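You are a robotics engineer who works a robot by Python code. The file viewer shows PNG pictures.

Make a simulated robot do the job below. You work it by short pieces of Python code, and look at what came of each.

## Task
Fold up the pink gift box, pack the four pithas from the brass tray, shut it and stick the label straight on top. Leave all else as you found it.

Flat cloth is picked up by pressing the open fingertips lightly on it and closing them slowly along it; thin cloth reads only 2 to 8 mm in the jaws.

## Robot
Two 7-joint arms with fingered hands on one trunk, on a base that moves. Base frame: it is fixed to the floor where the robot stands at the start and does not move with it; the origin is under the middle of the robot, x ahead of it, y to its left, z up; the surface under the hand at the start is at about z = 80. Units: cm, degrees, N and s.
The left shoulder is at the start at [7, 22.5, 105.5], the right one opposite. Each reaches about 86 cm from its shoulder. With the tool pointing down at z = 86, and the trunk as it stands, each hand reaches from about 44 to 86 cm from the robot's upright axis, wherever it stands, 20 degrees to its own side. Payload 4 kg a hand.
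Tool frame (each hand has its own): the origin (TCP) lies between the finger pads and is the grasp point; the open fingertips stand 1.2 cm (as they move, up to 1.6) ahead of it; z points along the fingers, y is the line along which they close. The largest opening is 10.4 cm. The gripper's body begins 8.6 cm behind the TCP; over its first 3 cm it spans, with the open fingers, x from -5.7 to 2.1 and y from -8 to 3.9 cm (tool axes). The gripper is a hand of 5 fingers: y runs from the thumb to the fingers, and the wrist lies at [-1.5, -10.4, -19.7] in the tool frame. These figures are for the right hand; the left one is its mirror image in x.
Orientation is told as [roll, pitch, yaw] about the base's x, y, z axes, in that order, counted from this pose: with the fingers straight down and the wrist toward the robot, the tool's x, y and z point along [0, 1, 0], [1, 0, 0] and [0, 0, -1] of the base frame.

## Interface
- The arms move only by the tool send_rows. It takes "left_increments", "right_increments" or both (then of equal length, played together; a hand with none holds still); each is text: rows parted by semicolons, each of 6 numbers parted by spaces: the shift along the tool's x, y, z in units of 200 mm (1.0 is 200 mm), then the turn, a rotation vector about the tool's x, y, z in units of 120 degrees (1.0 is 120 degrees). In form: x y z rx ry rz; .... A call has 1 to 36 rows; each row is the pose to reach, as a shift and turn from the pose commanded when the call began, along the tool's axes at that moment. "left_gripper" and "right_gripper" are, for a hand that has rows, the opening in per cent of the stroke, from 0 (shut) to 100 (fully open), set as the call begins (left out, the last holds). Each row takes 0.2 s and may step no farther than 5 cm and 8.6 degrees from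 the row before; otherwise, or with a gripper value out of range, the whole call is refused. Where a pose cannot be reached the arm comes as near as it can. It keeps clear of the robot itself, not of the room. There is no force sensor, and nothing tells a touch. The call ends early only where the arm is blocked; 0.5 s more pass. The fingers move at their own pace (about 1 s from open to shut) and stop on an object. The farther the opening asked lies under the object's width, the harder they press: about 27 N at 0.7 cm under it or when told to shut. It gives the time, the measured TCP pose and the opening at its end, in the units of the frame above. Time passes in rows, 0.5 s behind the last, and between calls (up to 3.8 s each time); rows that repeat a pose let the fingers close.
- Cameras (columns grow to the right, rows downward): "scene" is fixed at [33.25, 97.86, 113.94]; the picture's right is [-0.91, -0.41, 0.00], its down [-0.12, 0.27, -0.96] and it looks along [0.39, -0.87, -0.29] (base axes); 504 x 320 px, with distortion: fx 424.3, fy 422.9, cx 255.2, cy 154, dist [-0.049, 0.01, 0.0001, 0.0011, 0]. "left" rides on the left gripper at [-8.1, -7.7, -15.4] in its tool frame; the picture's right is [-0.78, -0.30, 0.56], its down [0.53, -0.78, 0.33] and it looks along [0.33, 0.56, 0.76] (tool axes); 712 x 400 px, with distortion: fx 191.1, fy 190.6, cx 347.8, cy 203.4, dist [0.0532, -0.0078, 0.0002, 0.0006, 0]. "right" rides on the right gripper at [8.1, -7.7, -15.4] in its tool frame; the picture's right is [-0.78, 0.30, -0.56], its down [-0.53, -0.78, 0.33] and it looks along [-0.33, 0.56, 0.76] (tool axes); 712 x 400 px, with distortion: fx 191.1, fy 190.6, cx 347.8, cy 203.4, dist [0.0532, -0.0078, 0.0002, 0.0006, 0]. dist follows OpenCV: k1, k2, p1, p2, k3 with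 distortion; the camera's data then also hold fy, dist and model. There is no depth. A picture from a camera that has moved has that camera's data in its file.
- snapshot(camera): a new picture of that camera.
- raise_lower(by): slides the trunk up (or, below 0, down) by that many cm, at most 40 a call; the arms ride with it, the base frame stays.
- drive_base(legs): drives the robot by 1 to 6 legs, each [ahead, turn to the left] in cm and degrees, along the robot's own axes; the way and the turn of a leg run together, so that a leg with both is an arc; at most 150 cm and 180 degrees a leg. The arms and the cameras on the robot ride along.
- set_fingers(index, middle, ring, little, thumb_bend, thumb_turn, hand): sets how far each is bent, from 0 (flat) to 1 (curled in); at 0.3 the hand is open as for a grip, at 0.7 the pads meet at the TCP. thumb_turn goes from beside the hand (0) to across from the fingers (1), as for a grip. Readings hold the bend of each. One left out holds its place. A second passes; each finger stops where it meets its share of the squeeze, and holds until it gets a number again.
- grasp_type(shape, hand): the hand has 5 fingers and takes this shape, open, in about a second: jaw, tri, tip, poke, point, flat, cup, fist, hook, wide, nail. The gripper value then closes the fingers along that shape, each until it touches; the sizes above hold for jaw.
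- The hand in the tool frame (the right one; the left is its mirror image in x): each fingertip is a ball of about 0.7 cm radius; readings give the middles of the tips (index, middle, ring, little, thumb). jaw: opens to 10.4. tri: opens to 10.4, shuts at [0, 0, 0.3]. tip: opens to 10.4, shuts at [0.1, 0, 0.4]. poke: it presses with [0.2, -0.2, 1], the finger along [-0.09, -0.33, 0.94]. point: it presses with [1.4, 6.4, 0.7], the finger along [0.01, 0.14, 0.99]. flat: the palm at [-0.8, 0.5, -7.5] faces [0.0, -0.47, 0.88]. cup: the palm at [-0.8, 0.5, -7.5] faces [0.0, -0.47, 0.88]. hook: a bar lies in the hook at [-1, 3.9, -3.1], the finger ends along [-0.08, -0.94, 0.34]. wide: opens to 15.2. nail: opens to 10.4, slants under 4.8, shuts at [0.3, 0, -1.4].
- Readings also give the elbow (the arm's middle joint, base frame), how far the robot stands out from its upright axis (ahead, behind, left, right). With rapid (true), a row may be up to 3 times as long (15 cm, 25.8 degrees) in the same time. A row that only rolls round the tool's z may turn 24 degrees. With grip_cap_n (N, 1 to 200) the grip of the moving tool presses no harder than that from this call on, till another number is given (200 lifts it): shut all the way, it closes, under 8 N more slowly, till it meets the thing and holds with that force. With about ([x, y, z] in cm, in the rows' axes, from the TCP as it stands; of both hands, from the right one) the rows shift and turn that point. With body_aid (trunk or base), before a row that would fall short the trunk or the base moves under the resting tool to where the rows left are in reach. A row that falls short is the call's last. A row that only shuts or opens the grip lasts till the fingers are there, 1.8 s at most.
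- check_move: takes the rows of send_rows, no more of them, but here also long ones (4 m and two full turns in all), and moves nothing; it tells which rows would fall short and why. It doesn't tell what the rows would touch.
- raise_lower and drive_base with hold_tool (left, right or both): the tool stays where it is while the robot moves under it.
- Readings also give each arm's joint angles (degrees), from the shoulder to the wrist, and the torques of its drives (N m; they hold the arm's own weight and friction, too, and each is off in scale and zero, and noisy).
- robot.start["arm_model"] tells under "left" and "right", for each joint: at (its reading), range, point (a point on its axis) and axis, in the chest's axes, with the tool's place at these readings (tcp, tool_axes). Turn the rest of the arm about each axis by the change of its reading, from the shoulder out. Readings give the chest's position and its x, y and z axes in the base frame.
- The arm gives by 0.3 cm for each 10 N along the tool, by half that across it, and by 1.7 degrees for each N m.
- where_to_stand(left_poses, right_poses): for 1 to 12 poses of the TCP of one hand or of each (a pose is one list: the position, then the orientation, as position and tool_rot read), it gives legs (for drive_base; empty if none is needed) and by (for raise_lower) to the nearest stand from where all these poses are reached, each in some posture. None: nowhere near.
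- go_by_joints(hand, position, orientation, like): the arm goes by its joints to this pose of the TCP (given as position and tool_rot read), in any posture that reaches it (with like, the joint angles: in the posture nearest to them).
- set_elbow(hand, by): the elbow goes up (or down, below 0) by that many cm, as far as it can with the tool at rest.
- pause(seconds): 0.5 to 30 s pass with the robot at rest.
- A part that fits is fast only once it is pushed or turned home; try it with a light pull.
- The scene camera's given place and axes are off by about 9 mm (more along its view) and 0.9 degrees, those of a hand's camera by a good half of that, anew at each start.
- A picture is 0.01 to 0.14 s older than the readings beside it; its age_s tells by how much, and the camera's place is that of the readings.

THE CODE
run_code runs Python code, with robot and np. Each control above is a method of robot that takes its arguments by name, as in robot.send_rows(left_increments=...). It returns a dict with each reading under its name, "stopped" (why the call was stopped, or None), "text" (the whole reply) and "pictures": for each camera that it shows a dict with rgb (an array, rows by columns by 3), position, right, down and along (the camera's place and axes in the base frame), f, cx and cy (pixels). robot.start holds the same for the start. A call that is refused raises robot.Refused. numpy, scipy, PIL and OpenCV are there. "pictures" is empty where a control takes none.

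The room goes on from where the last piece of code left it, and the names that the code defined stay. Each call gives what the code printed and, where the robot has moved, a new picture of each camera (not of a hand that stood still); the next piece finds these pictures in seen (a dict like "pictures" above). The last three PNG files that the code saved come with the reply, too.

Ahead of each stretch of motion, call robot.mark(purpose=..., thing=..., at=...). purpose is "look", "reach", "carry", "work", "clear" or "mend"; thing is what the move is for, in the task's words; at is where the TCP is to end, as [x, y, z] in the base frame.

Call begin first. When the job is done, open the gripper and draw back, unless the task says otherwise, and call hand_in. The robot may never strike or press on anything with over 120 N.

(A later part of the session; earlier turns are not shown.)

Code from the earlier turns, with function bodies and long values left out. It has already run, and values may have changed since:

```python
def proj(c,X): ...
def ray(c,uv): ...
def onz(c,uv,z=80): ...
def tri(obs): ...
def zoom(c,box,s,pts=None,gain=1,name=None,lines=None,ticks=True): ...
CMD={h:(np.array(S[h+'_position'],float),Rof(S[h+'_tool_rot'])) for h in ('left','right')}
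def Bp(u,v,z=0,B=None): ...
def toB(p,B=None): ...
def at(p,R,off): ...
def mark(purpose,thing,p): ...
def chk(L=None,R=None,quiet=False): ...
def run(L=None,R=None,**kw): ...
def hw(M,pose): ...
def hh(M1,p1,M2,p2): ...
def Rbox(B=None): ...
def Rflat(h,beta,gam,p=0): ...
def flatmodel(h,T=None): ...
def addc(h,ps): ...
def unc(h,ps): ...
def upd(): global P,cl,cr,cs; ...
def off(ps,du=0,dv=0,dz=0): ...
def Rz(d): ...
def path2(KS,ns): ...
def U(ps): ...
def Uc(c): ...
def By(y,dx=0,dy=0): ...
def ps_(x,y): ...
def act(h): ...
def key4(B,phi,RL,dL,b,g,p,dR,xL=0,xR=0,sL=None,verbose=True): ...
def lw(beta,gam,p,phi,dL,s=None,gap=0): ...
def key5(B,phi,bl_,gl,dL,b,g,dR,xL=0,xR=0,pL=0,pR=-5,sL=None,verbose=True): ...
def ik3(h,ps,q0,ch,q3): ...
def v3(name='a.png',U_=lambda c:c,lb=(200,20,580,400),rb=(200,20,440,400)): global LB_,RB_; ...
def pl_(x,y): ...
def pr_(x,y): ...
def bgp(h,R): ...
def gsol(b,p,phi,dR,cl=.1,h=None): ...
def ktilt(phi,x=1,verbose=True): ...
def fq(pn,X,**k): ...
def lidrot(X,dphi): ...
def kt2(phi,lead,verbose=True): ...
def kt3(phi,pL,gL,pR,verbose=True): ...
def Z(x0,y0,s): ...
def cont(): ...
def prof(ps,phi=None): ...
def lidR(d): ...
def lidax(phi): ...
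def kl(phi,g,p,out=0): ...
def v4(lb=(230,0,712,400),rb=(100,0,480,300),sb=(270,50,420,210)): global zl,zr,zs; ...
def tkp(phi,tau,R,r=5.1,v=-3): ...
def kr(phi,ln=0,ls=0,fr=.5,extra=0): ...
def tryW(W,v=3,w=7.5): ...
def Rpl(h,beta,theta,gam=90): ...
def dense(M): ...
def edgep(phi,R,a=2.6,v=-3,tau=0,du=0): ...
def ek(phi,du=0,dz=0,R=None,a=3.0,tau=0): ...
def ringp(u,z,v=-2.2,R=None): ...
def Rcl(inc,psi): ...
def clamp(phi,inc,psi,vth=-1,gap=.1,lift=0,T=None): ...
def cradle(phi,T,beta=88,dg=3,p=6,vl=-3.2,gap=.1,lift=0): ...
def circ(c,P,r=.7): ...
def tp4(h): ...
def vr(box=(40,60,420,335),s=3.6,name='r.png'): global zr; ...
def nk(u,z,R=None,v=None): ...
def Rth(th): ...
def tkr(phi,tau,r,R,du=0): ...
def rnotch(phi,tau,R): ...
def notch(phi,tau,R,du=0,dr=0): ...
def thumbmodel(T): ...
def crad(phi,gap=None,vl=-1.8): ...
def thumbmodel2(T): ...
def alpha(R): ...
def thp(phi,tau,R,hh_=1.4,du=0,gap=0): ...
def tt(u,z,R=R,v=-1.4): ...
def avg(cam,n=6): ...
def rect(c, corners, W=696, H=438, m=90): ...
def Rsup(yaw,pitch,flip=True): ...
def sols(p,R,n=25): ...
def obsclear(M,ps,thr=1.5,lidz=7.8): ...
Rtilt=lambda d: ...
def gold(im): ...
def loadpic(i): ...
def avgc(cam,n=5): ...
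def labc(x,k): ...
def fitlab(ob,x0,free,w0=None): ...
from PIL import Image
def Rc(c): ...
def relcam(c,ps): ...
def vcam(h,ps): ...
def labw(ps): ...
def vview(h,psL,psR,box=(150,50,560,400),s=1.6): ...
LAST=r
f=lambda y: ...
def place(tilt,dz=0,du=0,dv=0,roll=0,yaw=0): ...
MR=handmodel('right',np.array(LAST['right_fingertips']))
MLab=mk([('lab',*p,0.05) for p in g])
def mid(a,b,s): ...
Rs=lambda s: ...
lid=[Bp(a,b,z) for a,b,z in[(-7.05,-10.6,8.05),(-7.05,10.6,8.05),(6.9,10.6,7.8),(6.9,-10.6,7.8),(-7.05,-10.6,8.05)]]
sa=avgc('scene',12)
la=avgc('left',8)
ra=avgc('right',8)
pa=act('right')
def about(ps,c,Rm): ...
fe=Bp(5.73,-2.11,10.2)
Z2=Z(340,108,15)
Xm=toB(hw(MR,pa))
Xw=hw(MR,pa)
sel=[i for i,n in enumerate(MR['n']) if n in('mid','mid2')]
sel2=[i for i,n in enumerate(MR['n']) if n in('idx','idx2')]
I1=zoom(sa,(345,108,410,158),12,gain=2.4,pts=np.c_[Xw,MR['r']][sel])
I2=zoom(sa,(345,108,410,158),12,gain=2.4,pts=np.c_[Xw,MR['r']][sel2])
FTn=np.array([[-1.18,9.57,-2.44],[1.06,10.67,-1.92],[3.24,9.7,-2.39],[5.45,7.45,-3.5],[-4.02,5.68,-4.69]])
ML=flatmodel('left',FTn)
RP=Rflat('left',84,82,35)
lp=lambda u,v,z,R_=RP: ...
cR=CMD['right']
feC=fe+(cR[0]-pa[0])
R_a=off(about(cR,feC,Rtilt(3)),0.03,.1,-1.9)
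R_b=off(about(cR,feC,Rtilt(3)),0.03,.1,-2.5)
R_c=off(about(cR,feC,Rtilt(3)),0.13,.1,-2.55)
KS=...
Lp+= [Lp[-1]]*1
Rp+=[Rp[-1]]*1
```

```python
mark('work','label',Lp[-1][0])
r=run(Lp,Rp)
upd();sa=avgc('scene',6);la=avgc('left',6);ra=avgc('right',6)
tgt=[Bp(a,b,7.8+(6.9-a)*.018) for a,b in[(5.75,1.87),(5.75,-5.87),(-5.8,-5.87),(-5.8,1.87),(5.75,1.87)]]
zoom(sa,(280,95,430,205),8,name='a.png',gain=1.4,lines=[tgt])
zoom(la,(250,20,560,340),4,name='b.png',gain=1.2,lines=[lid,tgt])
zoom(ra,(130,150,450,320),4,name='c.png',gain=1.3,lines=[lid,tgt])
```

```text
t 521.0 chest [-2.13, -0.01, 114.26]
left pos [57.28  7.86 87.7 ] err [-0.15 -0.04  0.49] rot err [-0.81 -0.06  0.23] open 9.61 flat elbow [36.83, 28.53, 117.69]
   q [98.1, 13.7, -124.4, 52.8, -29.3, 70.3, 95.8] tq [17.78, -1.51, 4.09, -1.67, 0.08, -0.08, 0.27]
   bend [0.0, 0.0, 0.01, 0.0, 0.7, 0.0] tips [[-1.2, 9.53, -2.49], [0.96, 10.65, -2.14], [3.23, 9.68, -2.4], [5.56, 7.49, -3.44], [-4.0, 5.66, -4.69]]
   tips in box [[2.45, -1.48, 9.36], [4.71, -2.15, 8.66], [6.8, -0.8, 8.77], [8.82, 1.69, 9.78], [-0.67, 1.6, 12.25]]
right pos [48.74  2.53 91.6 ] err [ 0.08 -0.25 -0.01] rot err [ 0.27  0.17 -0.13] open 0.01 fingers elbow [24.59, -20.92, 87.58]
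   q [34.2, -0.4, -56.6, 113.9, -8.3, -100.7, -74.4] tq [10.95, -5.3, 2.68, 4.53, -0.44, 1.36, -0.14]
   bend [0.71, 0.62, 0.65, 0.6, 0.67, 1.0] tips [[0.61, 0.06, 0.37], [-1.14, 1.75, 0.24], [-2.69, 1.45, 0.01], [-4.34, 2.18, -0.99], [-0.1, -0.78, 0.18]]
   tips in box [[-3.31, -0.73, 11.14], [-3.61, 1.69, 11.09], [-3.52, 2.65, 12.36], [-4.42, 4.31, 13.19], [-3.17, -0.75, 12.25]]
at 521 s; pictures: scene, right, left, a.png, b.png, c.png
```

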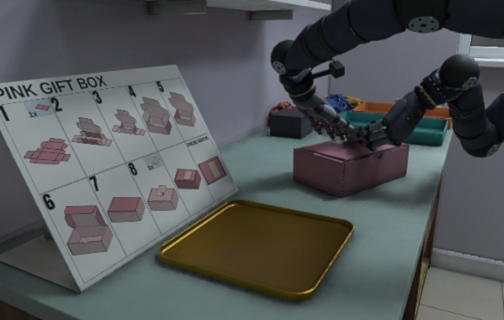

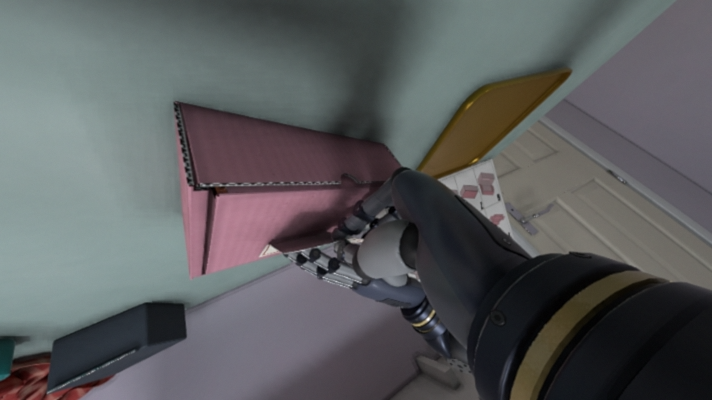

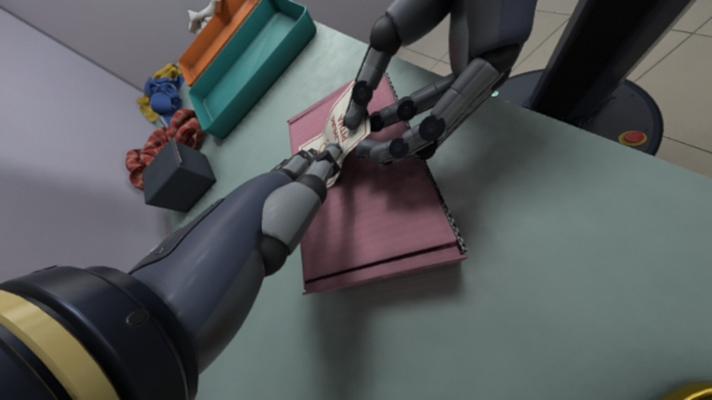

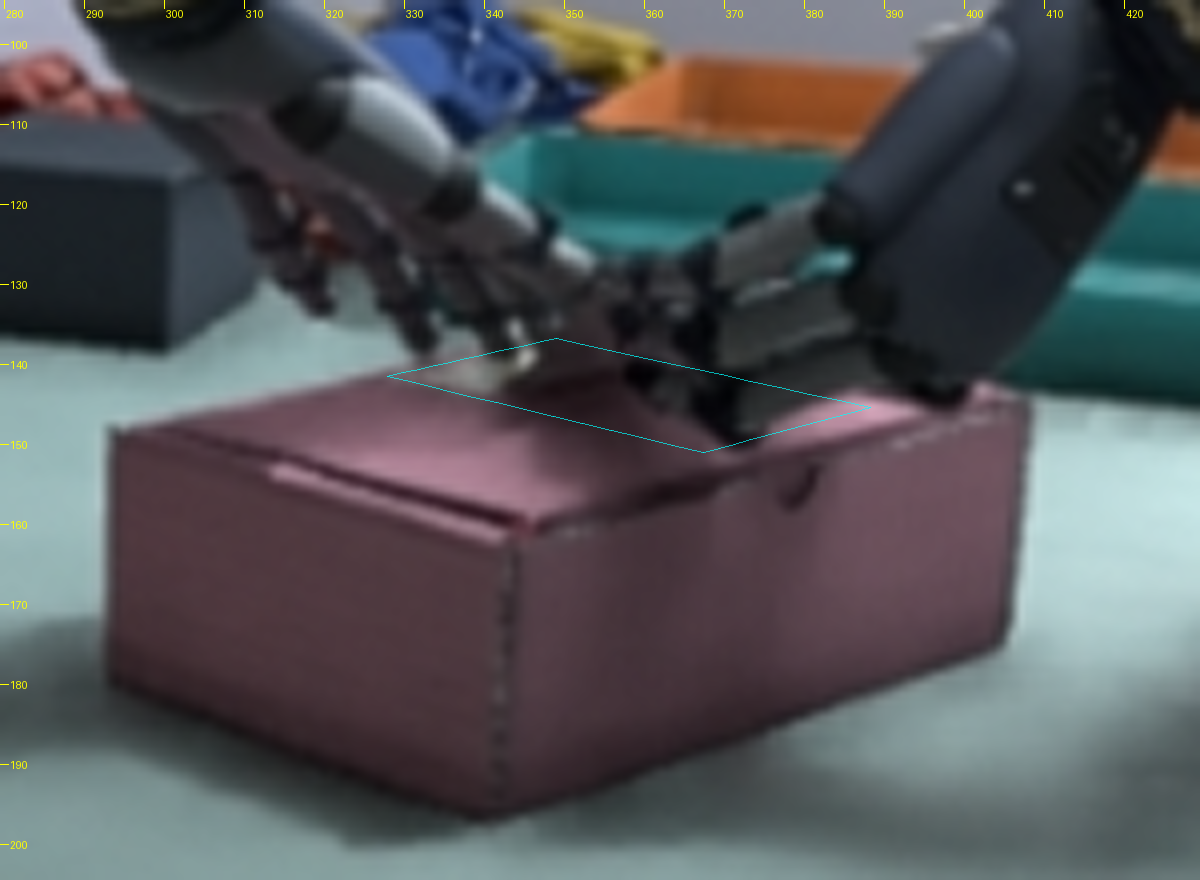

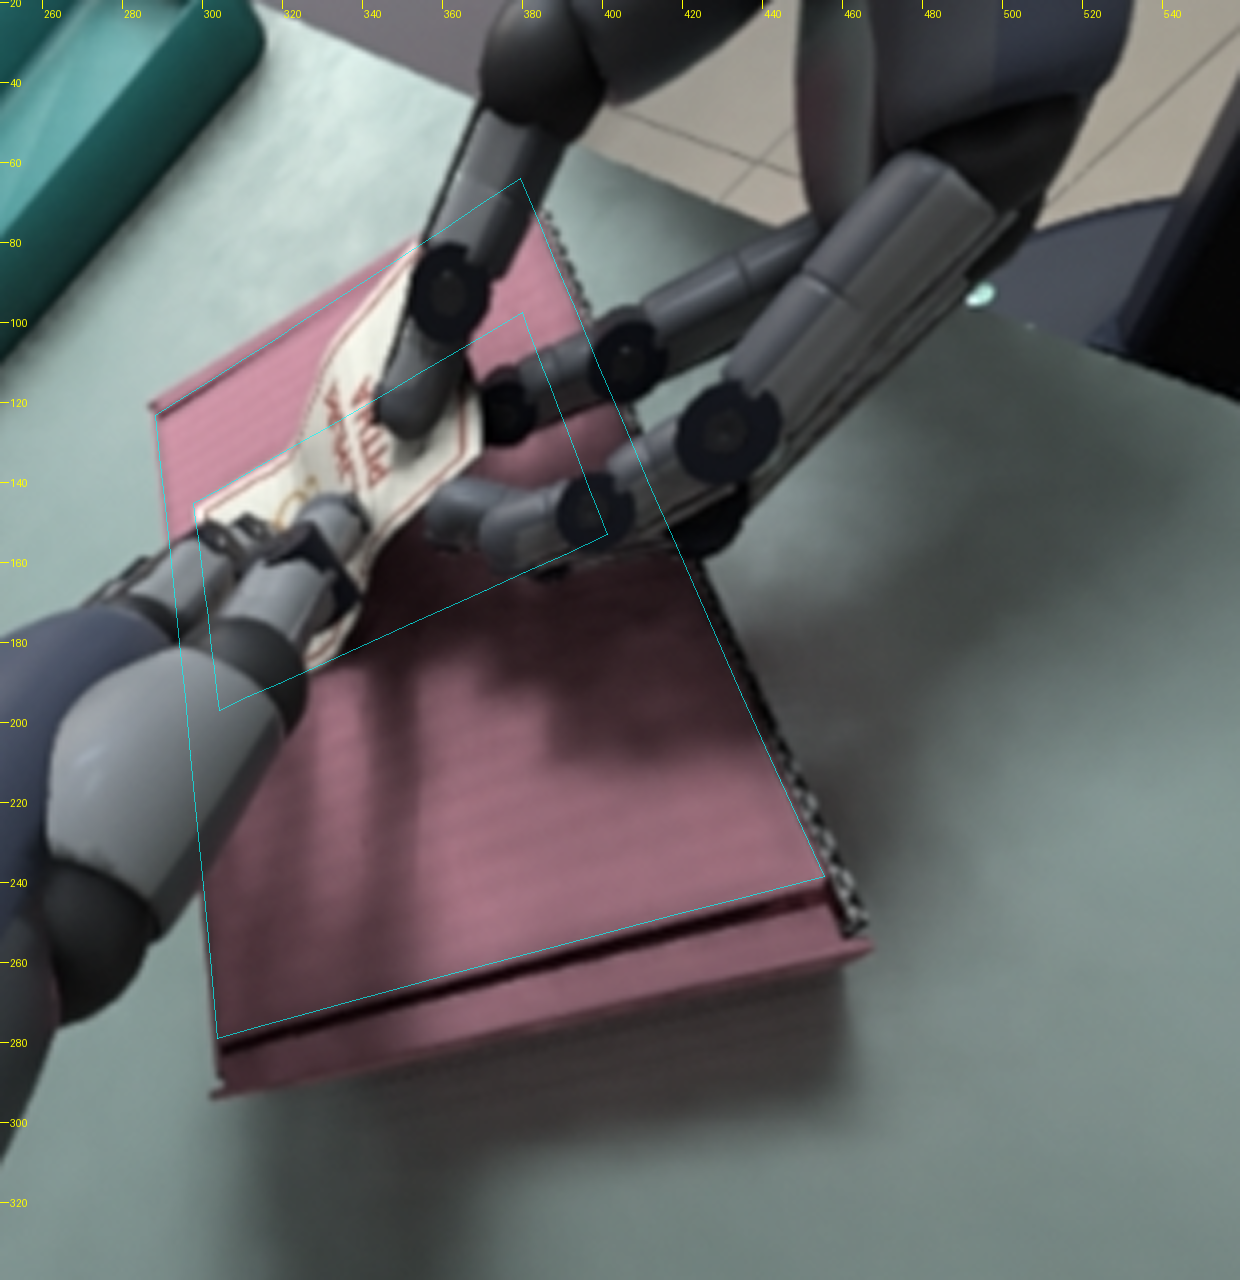

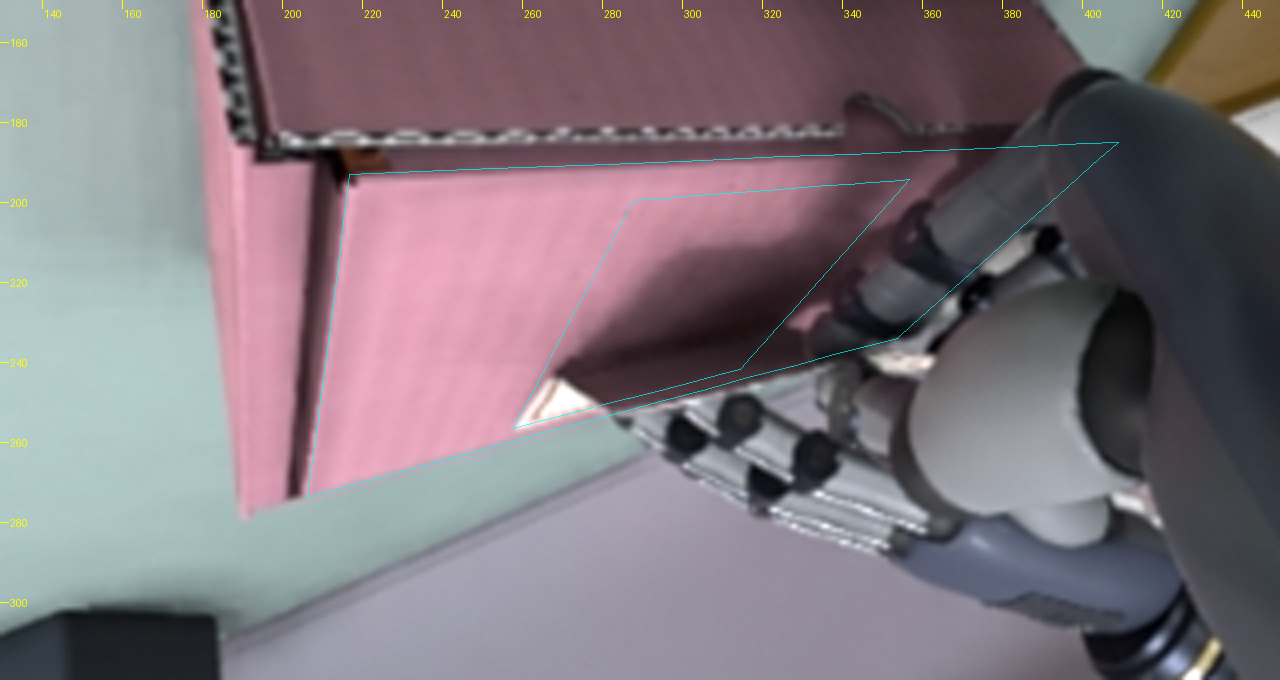

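```python
cR=CMD['right']
Rp=[off(cR,0,0,.05),off(cR,-.3,0,.1),off(cR,-1.2,0,.1),off(cR,-2.5,0,.15),off(cR,-4,0,.3),off(cR,-5.3,-.1,.6),off(cR,-6,-.2,.8)]
mark('clear','label',Rp[-1][0])
r=run(None,Rp,rg=20,grip_cap_n=200)
upd();sa=avgc('scene',6);la=avgc('left',6);ra=avgc('right',6)
zoom(sa,(280,95,430,205),8,name='a.png',gain=1.4)
zoom(la,(270,50,480,300),5,name='b.png',gain=1.2,lines=[tgt])
zoom(ra,(160,150,450,320),4,name='c.png',gain=1.3)
```

```text
t 524.1 chest [-2.11, 0.13, 114.52]
right pos [43.32  5.17 92.43] err [ 0.1  -0.15  0.02] rot err [ 0.05 -0.02 -0.12] open 2.19 jaw elbow [26.26, -19.62, 89.56]
   q [39.3, -1.7, -68.3, 117.7, -7.0, -109.5, -62.8] tq [10.91, -5.5, 3.88, 3.69, -0.49, 0.66, -0.22]
   bend [0.62, 0.6, 0.62, 0.62, 0.62, 1.0] tips [[0.6, 1.77, 0.34], [-0.95, 1.94, 0.38], [-2.86, 1.85, 0.03], [-4.31, 1.98, -1.24], [0.01, -1.92, 0.36]]
   tips in box [[-9.79, 0.29, 10.76], [-9.57, 1.58, 11.62], [-9.61, 2.94, 13.0], [-10.64, 4.05, 14.2], [-8.75, -1.66, 13.77]]
at 524 s; pictures: scene, right, a.png, b.png, c.png
```

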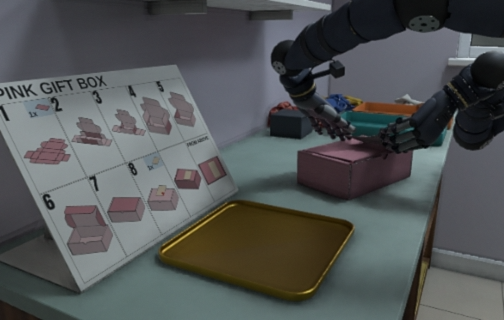

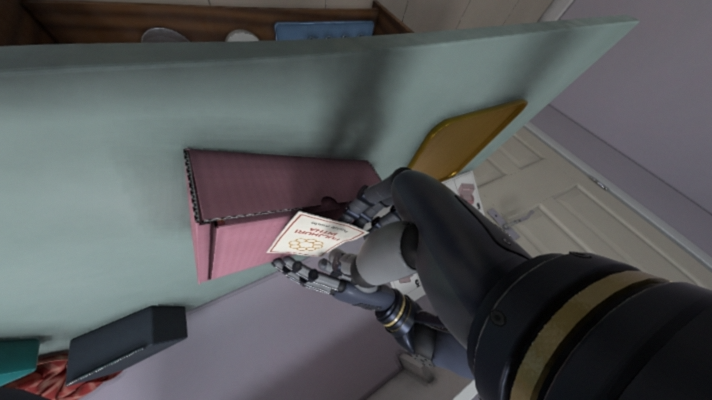

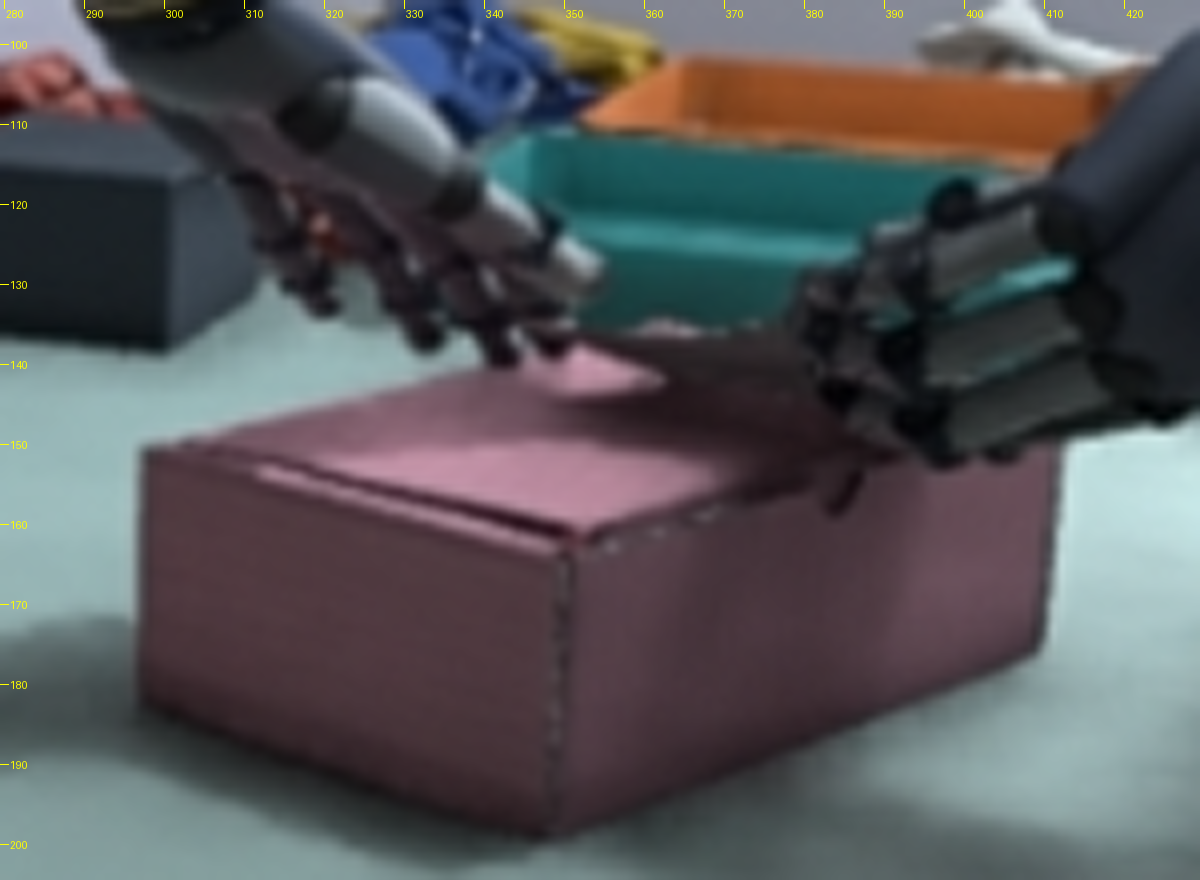

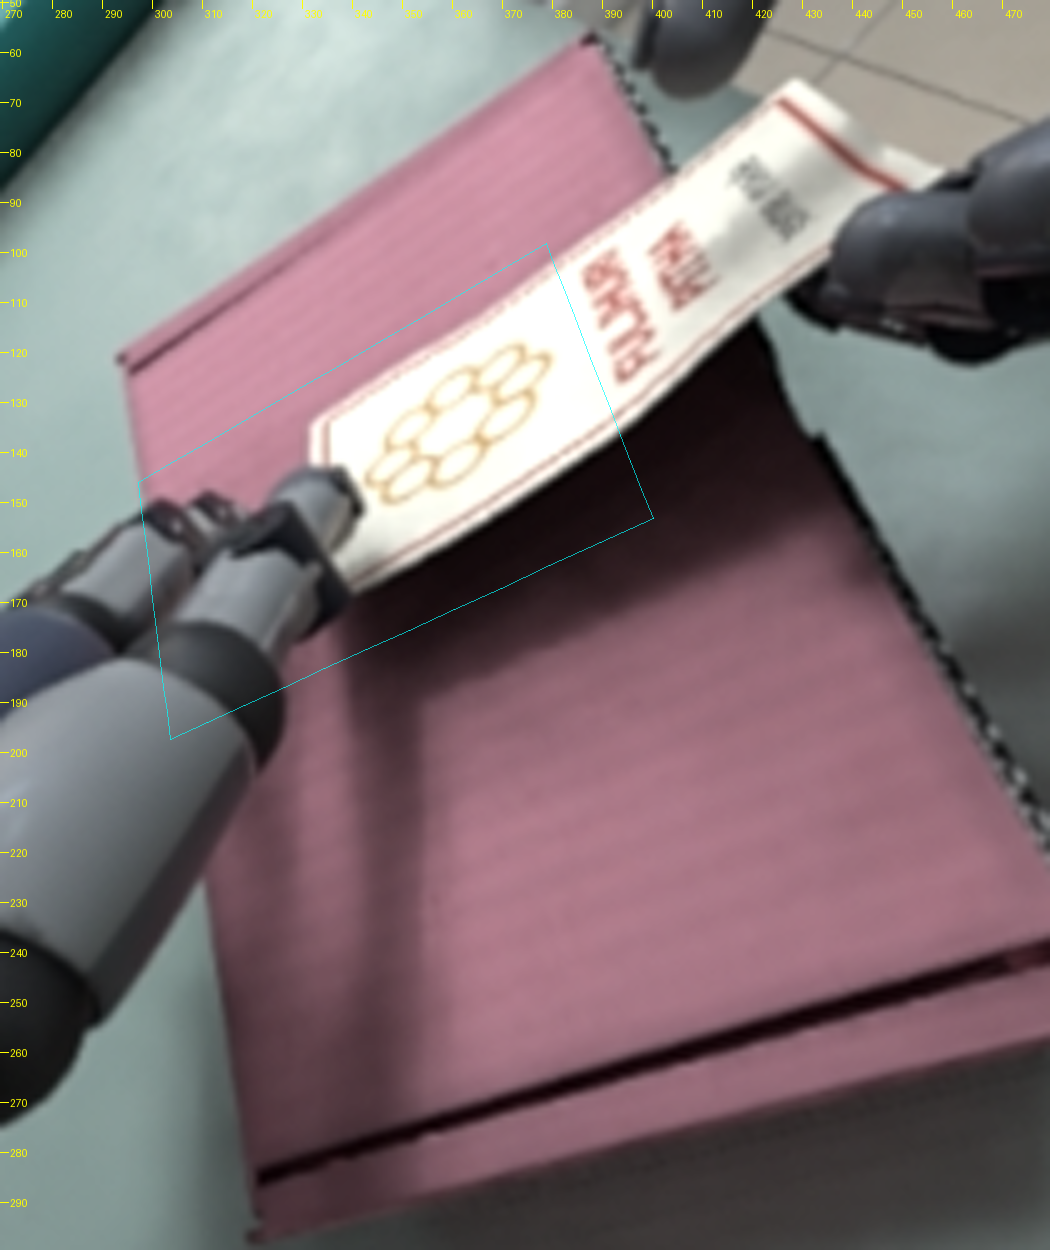

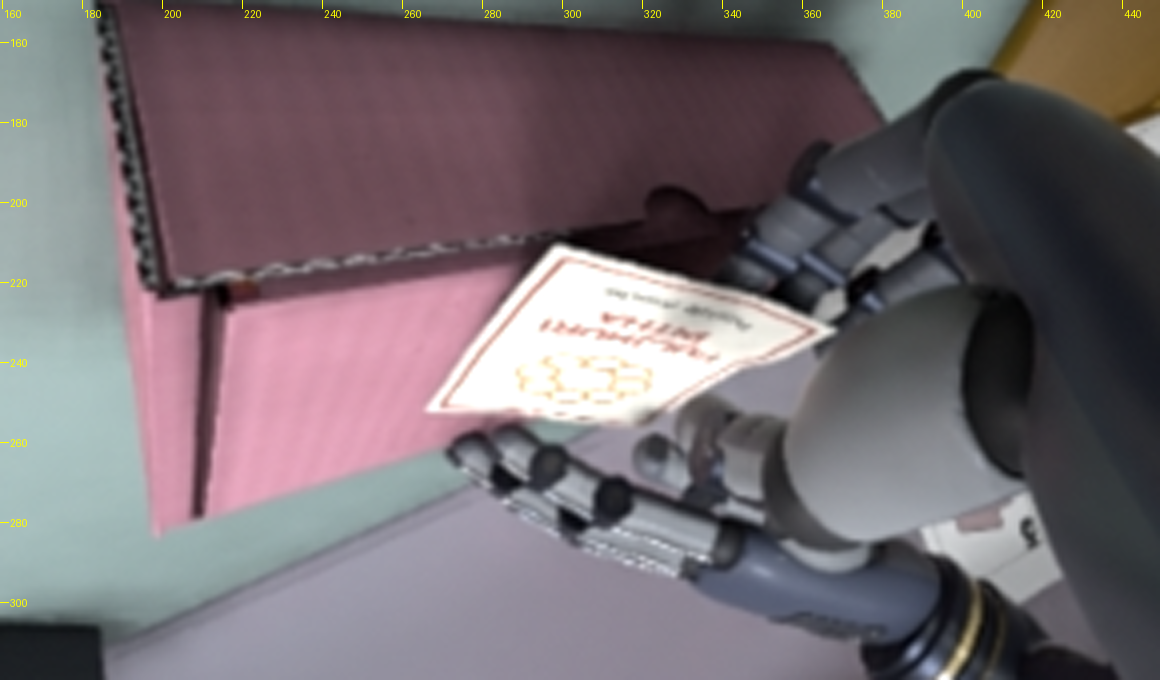

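```python
print(LAST['left_position'],LAST['left_fingertips'],LAST['left_joint torques'],LAST['right_joint torques'])
sa=avgc('scene',12);la=avgc('left',8);ra=avgc('right',8)
Zl,Zr,Zs=Z(270,50,5),Z(160,150,4),Z(280,95,8)
for k,a,b in(('fr',(310,420),(425,412)),('nr',(797,78),(555,243)),('nl',(950,168),(838,330)),('box o br',(118,356),(157,537)),('box o fr',(594,30),(150,295))):
    X,e=tri([(la,Zl(*a)),(ra,Zr(*b))]);print(k,toB(X).round(2),e,((proj(sa,X)-[280,95]+.5)*8).round(0))
print('bl',toB(onz(la,Zl(245,1240),87.57)),toB(onz(sa,Zs(140,448),87.57)),'fl',toB(onz(sa,Zs(565,548),87.57)))
zoom(sa,(330,115,420,165),15,name='a.png',gain=2.2)
zoom(la,(380,45,520,145),10,name='b.png',gain=.9)
zoom(ra,(255,180,395,290),10,name='c.png',gain=1.3)
```

```text
[57.02, 7.98, 87.61] [[-1.2, 9.53, -2.49], [1.09, 10.63, -1.92], [3.23, 9.68, -2.4], [5.46, 7.41, -3.39], [-4.0, 5.66, -4.69]] [18.76, -1.0, 4.3, -1.99, 0.19, -0.37, 0.32] [10.91, -5.5, 3.88, 3.69, -0.49, 0.66, -0.22]
fr [ 0.6  -4.71  8.09] [array([-0.5, -0.4]), array([ 0.3, -0.6])] [666. 368.]
nr [-10.79  -4.84   9.38] [array([-0.8, -0.3]), array([ 0.5, -0.7])] [1007.  403.]
nl [-10.46   2.04  12.87] [array([-1.3, -0.2]), array([ 0.5, -0.5])] [859. 314.]
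box o br [  6.16 -11.08   7.65] [array([-1. , -0.9]), array([ 0.7, -1.5])] [651. 317.]
box o fr [ -8.37 -11.41   7.91] [array([-0.9, -0.8]), array([ 1.1, -1.7])] [1057.  399.]
bl [ 5.5  12.49  7.65] [ 5.04 12.77  7.65] fl [-8.36 10.78  7.65]
at 524 s; pictures: a.png, b.png, c.png
```

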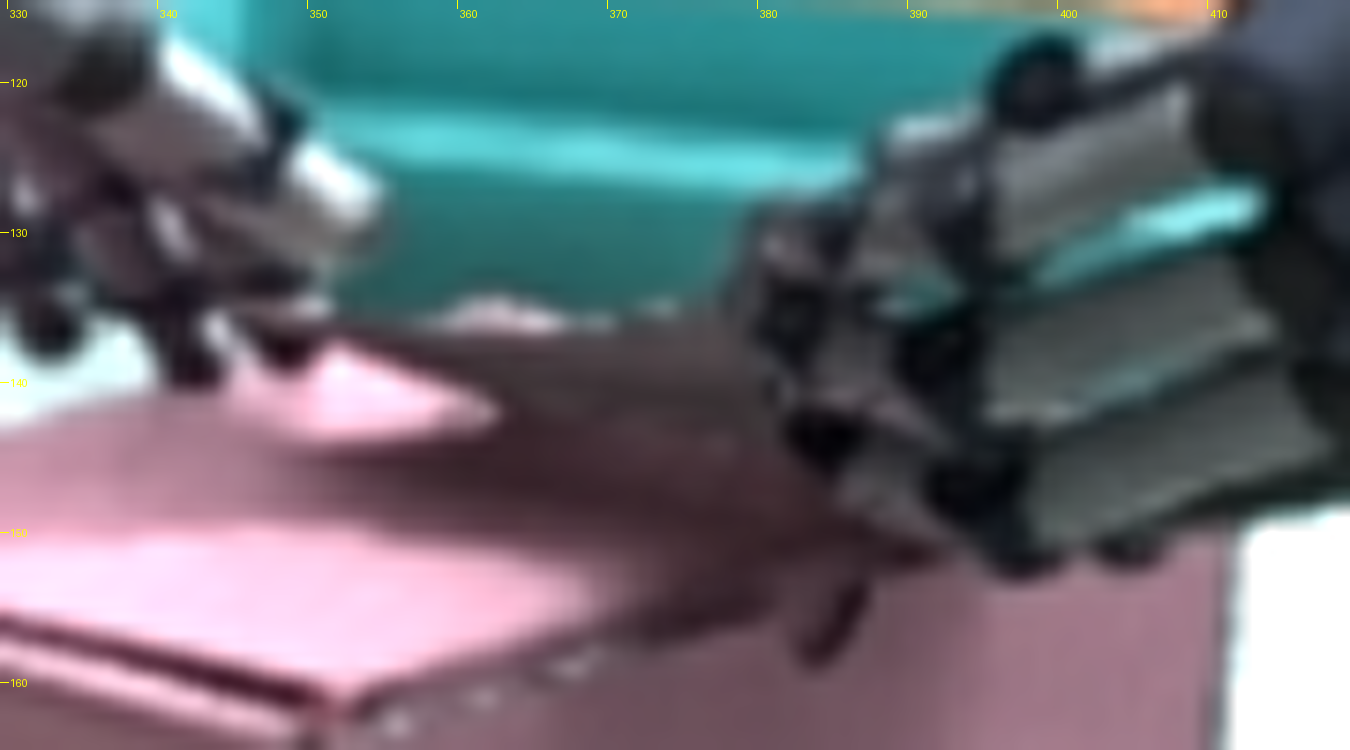

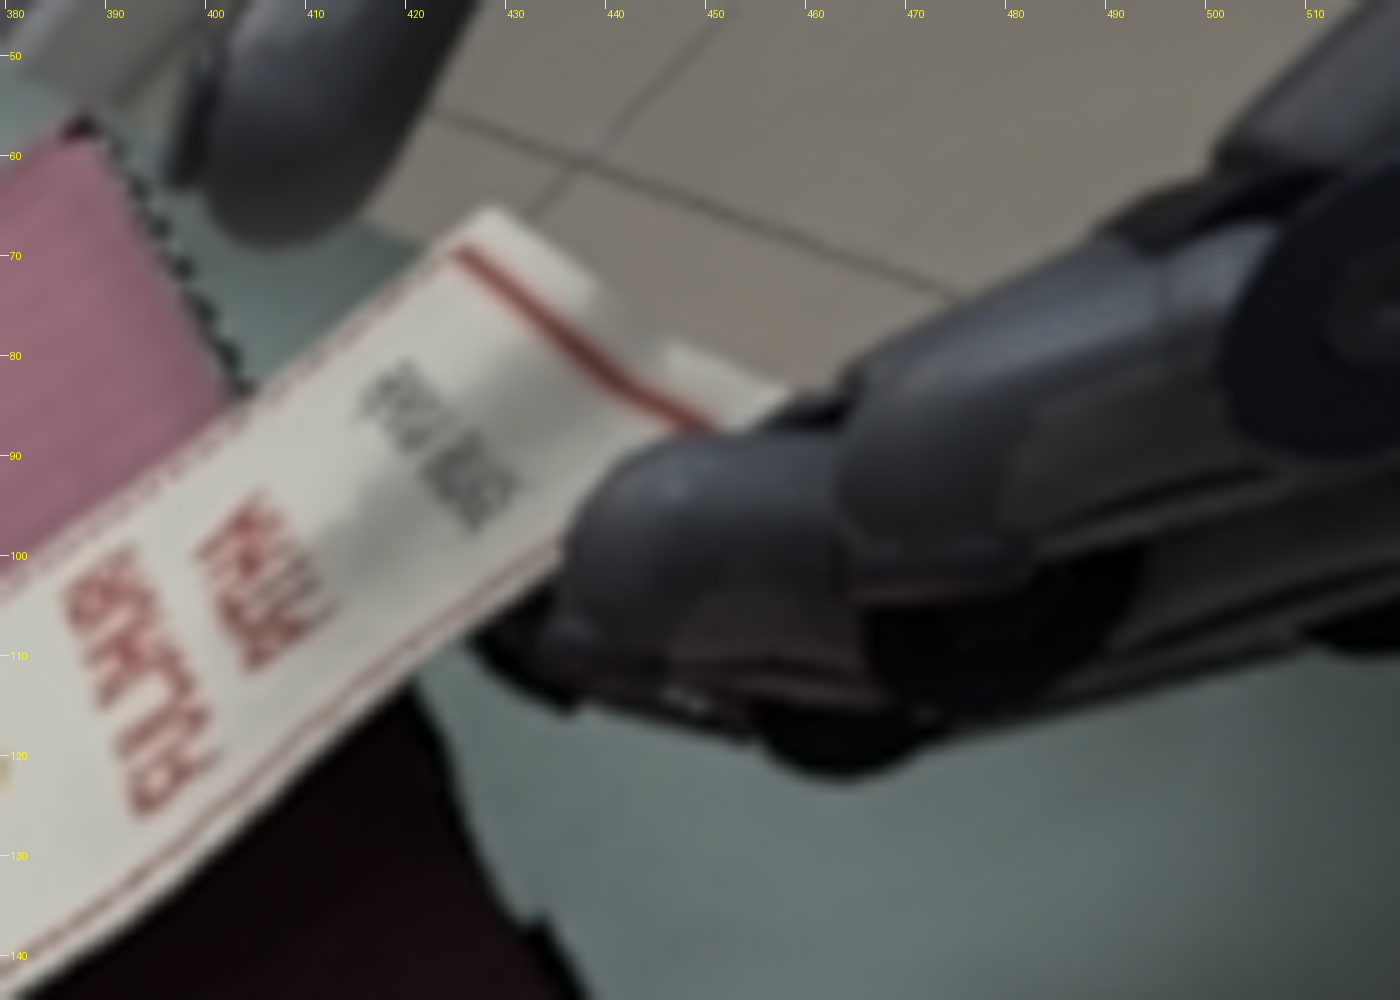

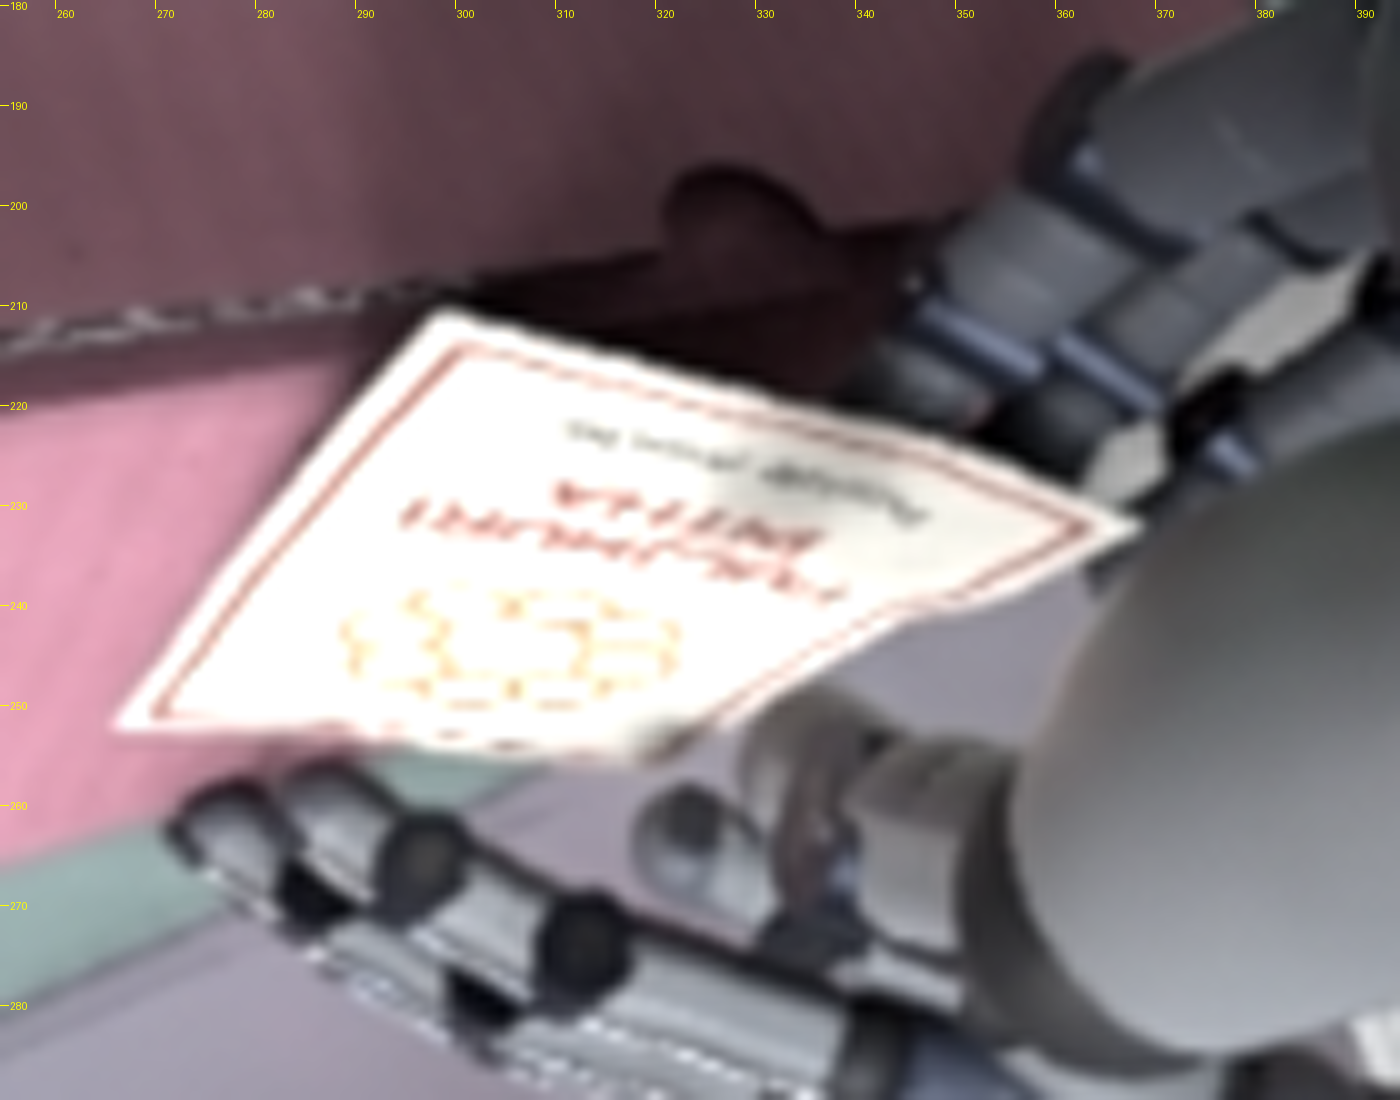

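```python
Zl,Zr=Z(380,45,10),Z(255,180,10);pa=act('right')
P_={}
for k,a,b in(('nr',Zl(490,205),Zr(440,310)),('nr border',Zl(455,255),Zr(460,345)),('nl',Zl(810,398),Zr(1145,525)),('fr',Z(270,50,5)(310,420),Zr(110,728)),('P',Zl(255,672),Zr(830,543)),('A',Zl(235,505),Zr(555,490)),('F',Zl(150,820),Zr(845,597))):
    X,e=tri([(la,a),(ra,b)]);P_[k]=X;print(k,toB(X).round(2),'tool',(pa[1].T@(X-pa[0])).round(2),e)
print(LAST['right_fingertips'])
print(LAST['text'][:200])
```

```text
nr [-10.77  -4.83   9.41] tool [ 5.48 -0.35 -0.5 ] [array([-0.6, -0.3]), array([ 0.4, -0.6])]
nr border [-10.3   -4.46   9.48] tool [ 5.09 -0.28 -0.05] [array([-1. , -0.5]), array([ 0.7, -0.9])]
nl [-10.45   2.11  12.85] tool [-2.01  1.63 -0.78] [array([-2. , -0.3]), array([ 0.8, -0.8])]
fr [ 0.61 -4.73  8.06] tool [ 4.62 -2.21 10.77] [array([-0.5, -0.4]), array([ 0.3, -0.6])]
P [-7.3   0.53 11.11] tool [-0.16  1.04  2.64] [array([0.8, 0.3]), array([-0.3,  0.5])]
A [-7.77 -2.62  9.9 ] tool [ 3.06 -0.03  2.35] [array([-0.8, -0.4]), array([ 0.4, -0.7])]
F [-6.09  1.45 11.29] tool [-1.15  1.21  3.8 ] [array([-0.4, -0.2]), array([ 0.2, -0.2])]
[[0.6, 1.77, 0.34], [-0.95, 1.94, 0.38], [-2.86, 1.85, 0.03], [-4.31, 1.98, -1.24], [0.01, -1.92, 0.36]]
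time_s: 524.1
left_position: [57.02, 7.98, 87.61]
left_tool_rot: [-6.2, 6.0, -107.0]
left_opening: 9.61
left_shape: flat
left_bend: [0.0, 0.0, 0.01, 0.0, 0.7, 0.0]
left_fingertips: [[-1.2, 9.53, -2.49
at 524 s; pictures: none, as the robot has not moved
```

```python
mark('mend','label',CMD['right'][0])
r=robot.set_fingers(index=.735,thumb_bend=.705,hand='right');LAST=r
print(r['stopped'],r['time_s'],r['right_bend'],r['right_fingertips'],r['right_opening'])
upd();sa=avgc('scene',6);la=avgc('left',6);ra=avgc('right',6)
zoom(sa,(330,115,420,165),15,name='a.png',gain=2.2)
zoom(la,(280,30,500,230),6,name='b.png',gain=1.0)
zoom(ra,(235,180,395,290),8,name='c.png',gain=1.3)
```

```text
None 525.4 [0.73, 0.6, 0.62, 0.62, 0.68, 1.0] [[0.72, -0.22, 0.06], [-1.12, 2.08, 0.4], [-2.86, 1.85, 0.03], [-4.31, 1.98, -1.24], [-0.17, -0.91, 0.33]] 0.0
at 525 s; pictures: scene, right, a.png, b.png, c.png
```

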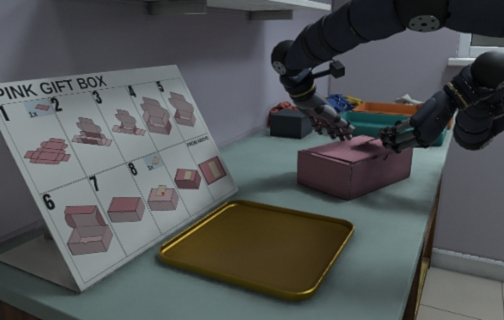

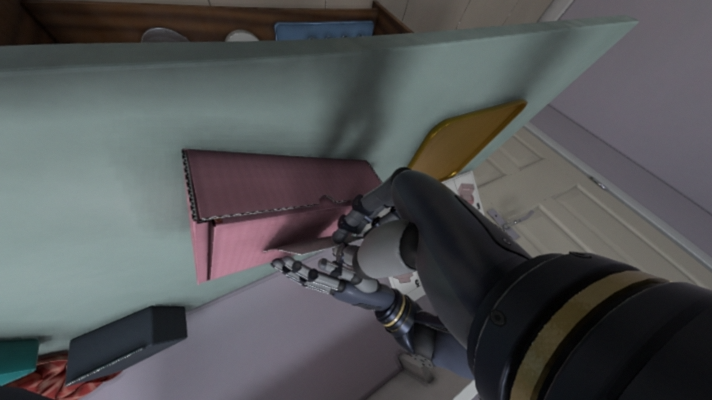

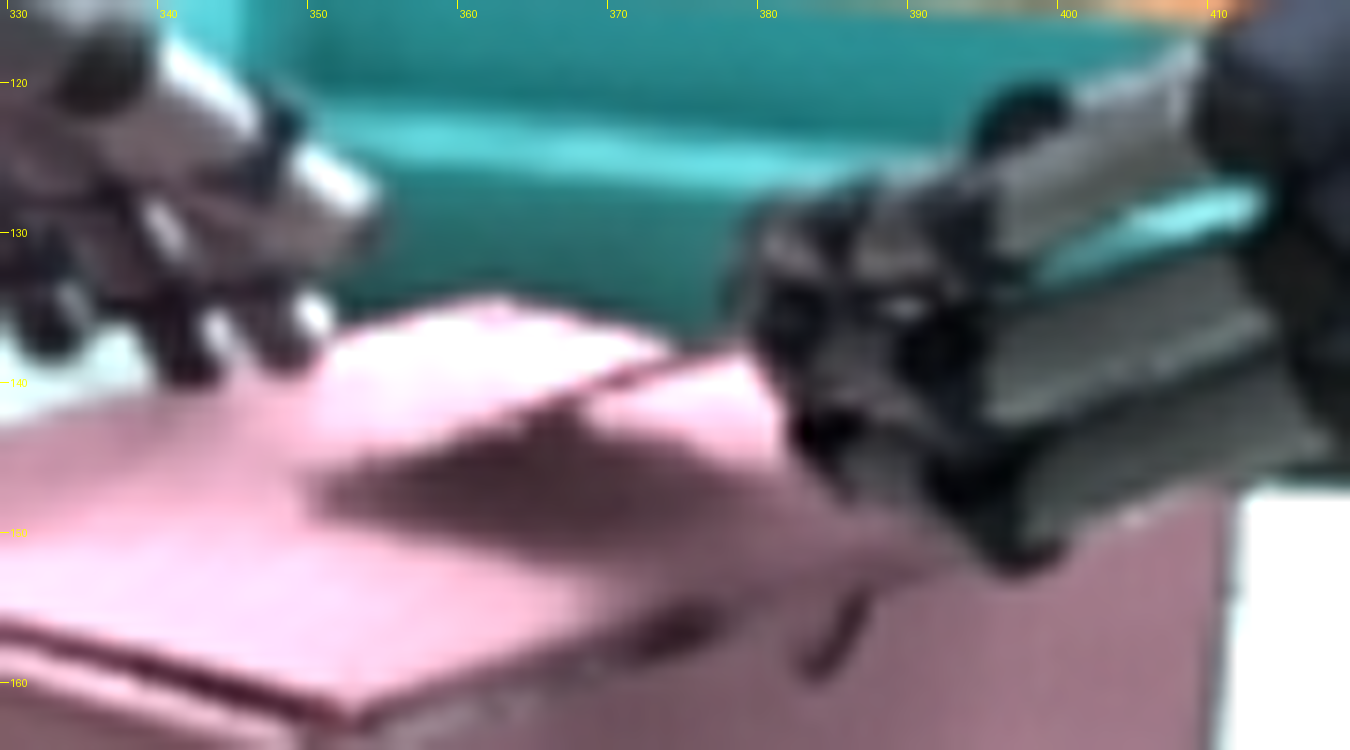

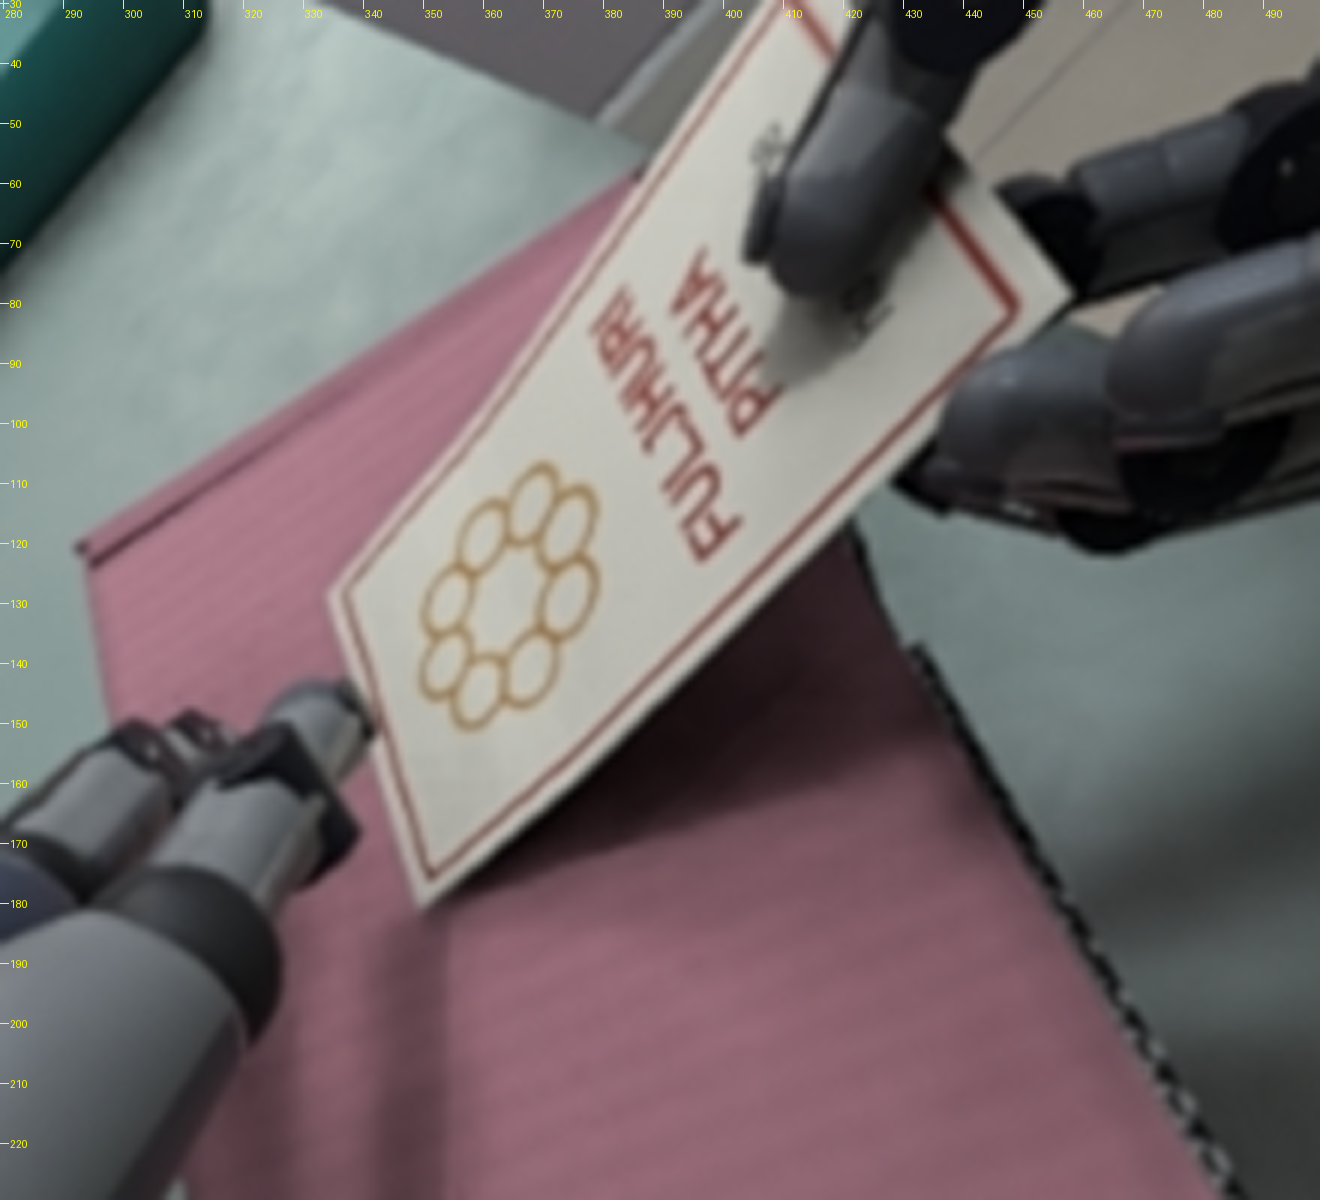

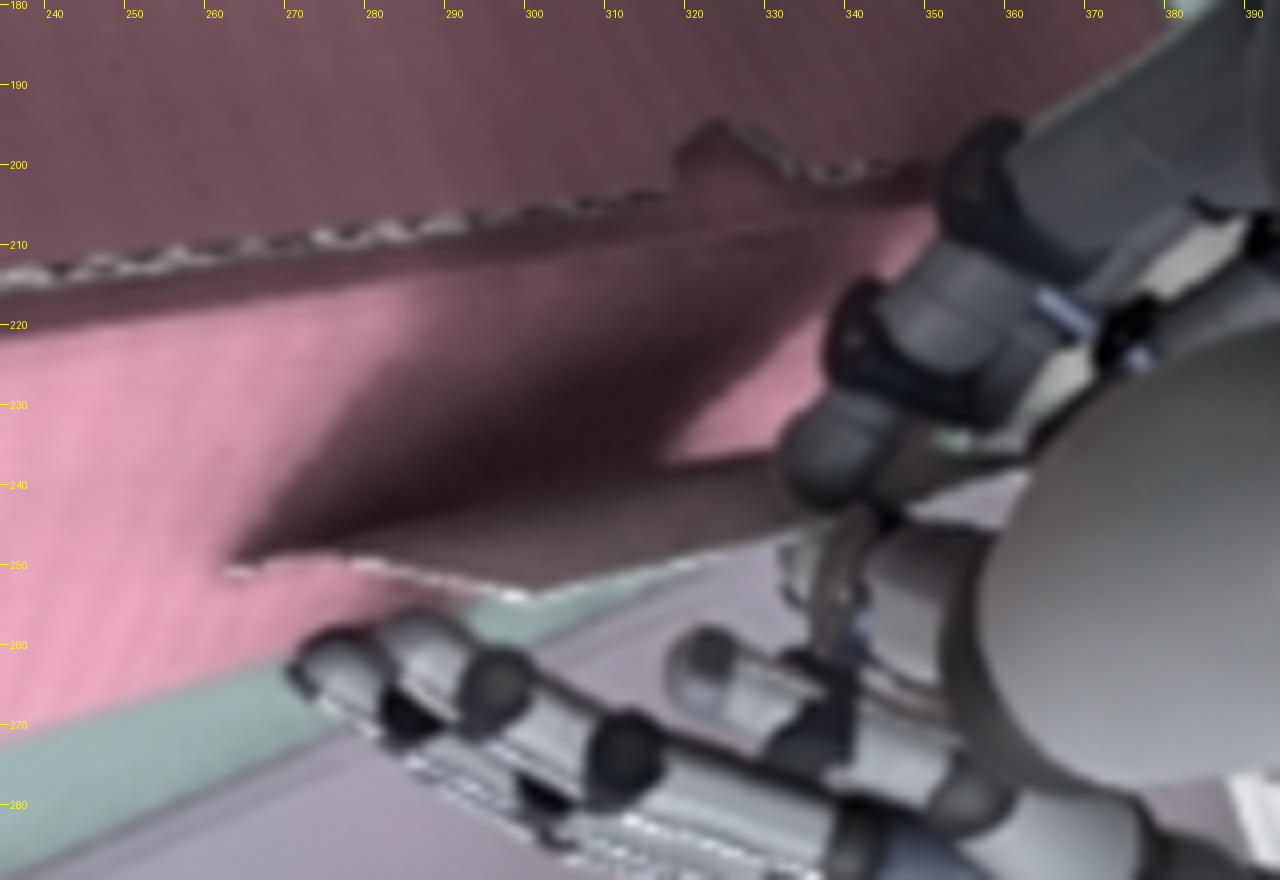

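```python
sa=avgc('scene',10);la=avgc('left',8);ra=avgc('right',8)
zoom(la,(270,0,520,320),4,name='b.png',gain=1.1)
zoom(ra,(160,130,400,300),6,name='c.png',gain=1.5)
zoom(sa,(285,120,425,210),9,name='a.png',gain=1.4)
print(LAST['left_position'],LAST['left_fingertips'],LAST['right_position'])
```

```text
[57.03, 7.98, 87.6] [[-1.2, 9.53, -2.49], [1.1, 10.7, -1.99], [3.23, 9.68, -2.4], [5.48, 7.52, -3.47], [-4.0, 5.66, -4.69]] [43.32, 5.17, 92.45]
at 525 s; pictures: b.png, c.png, a.png
```

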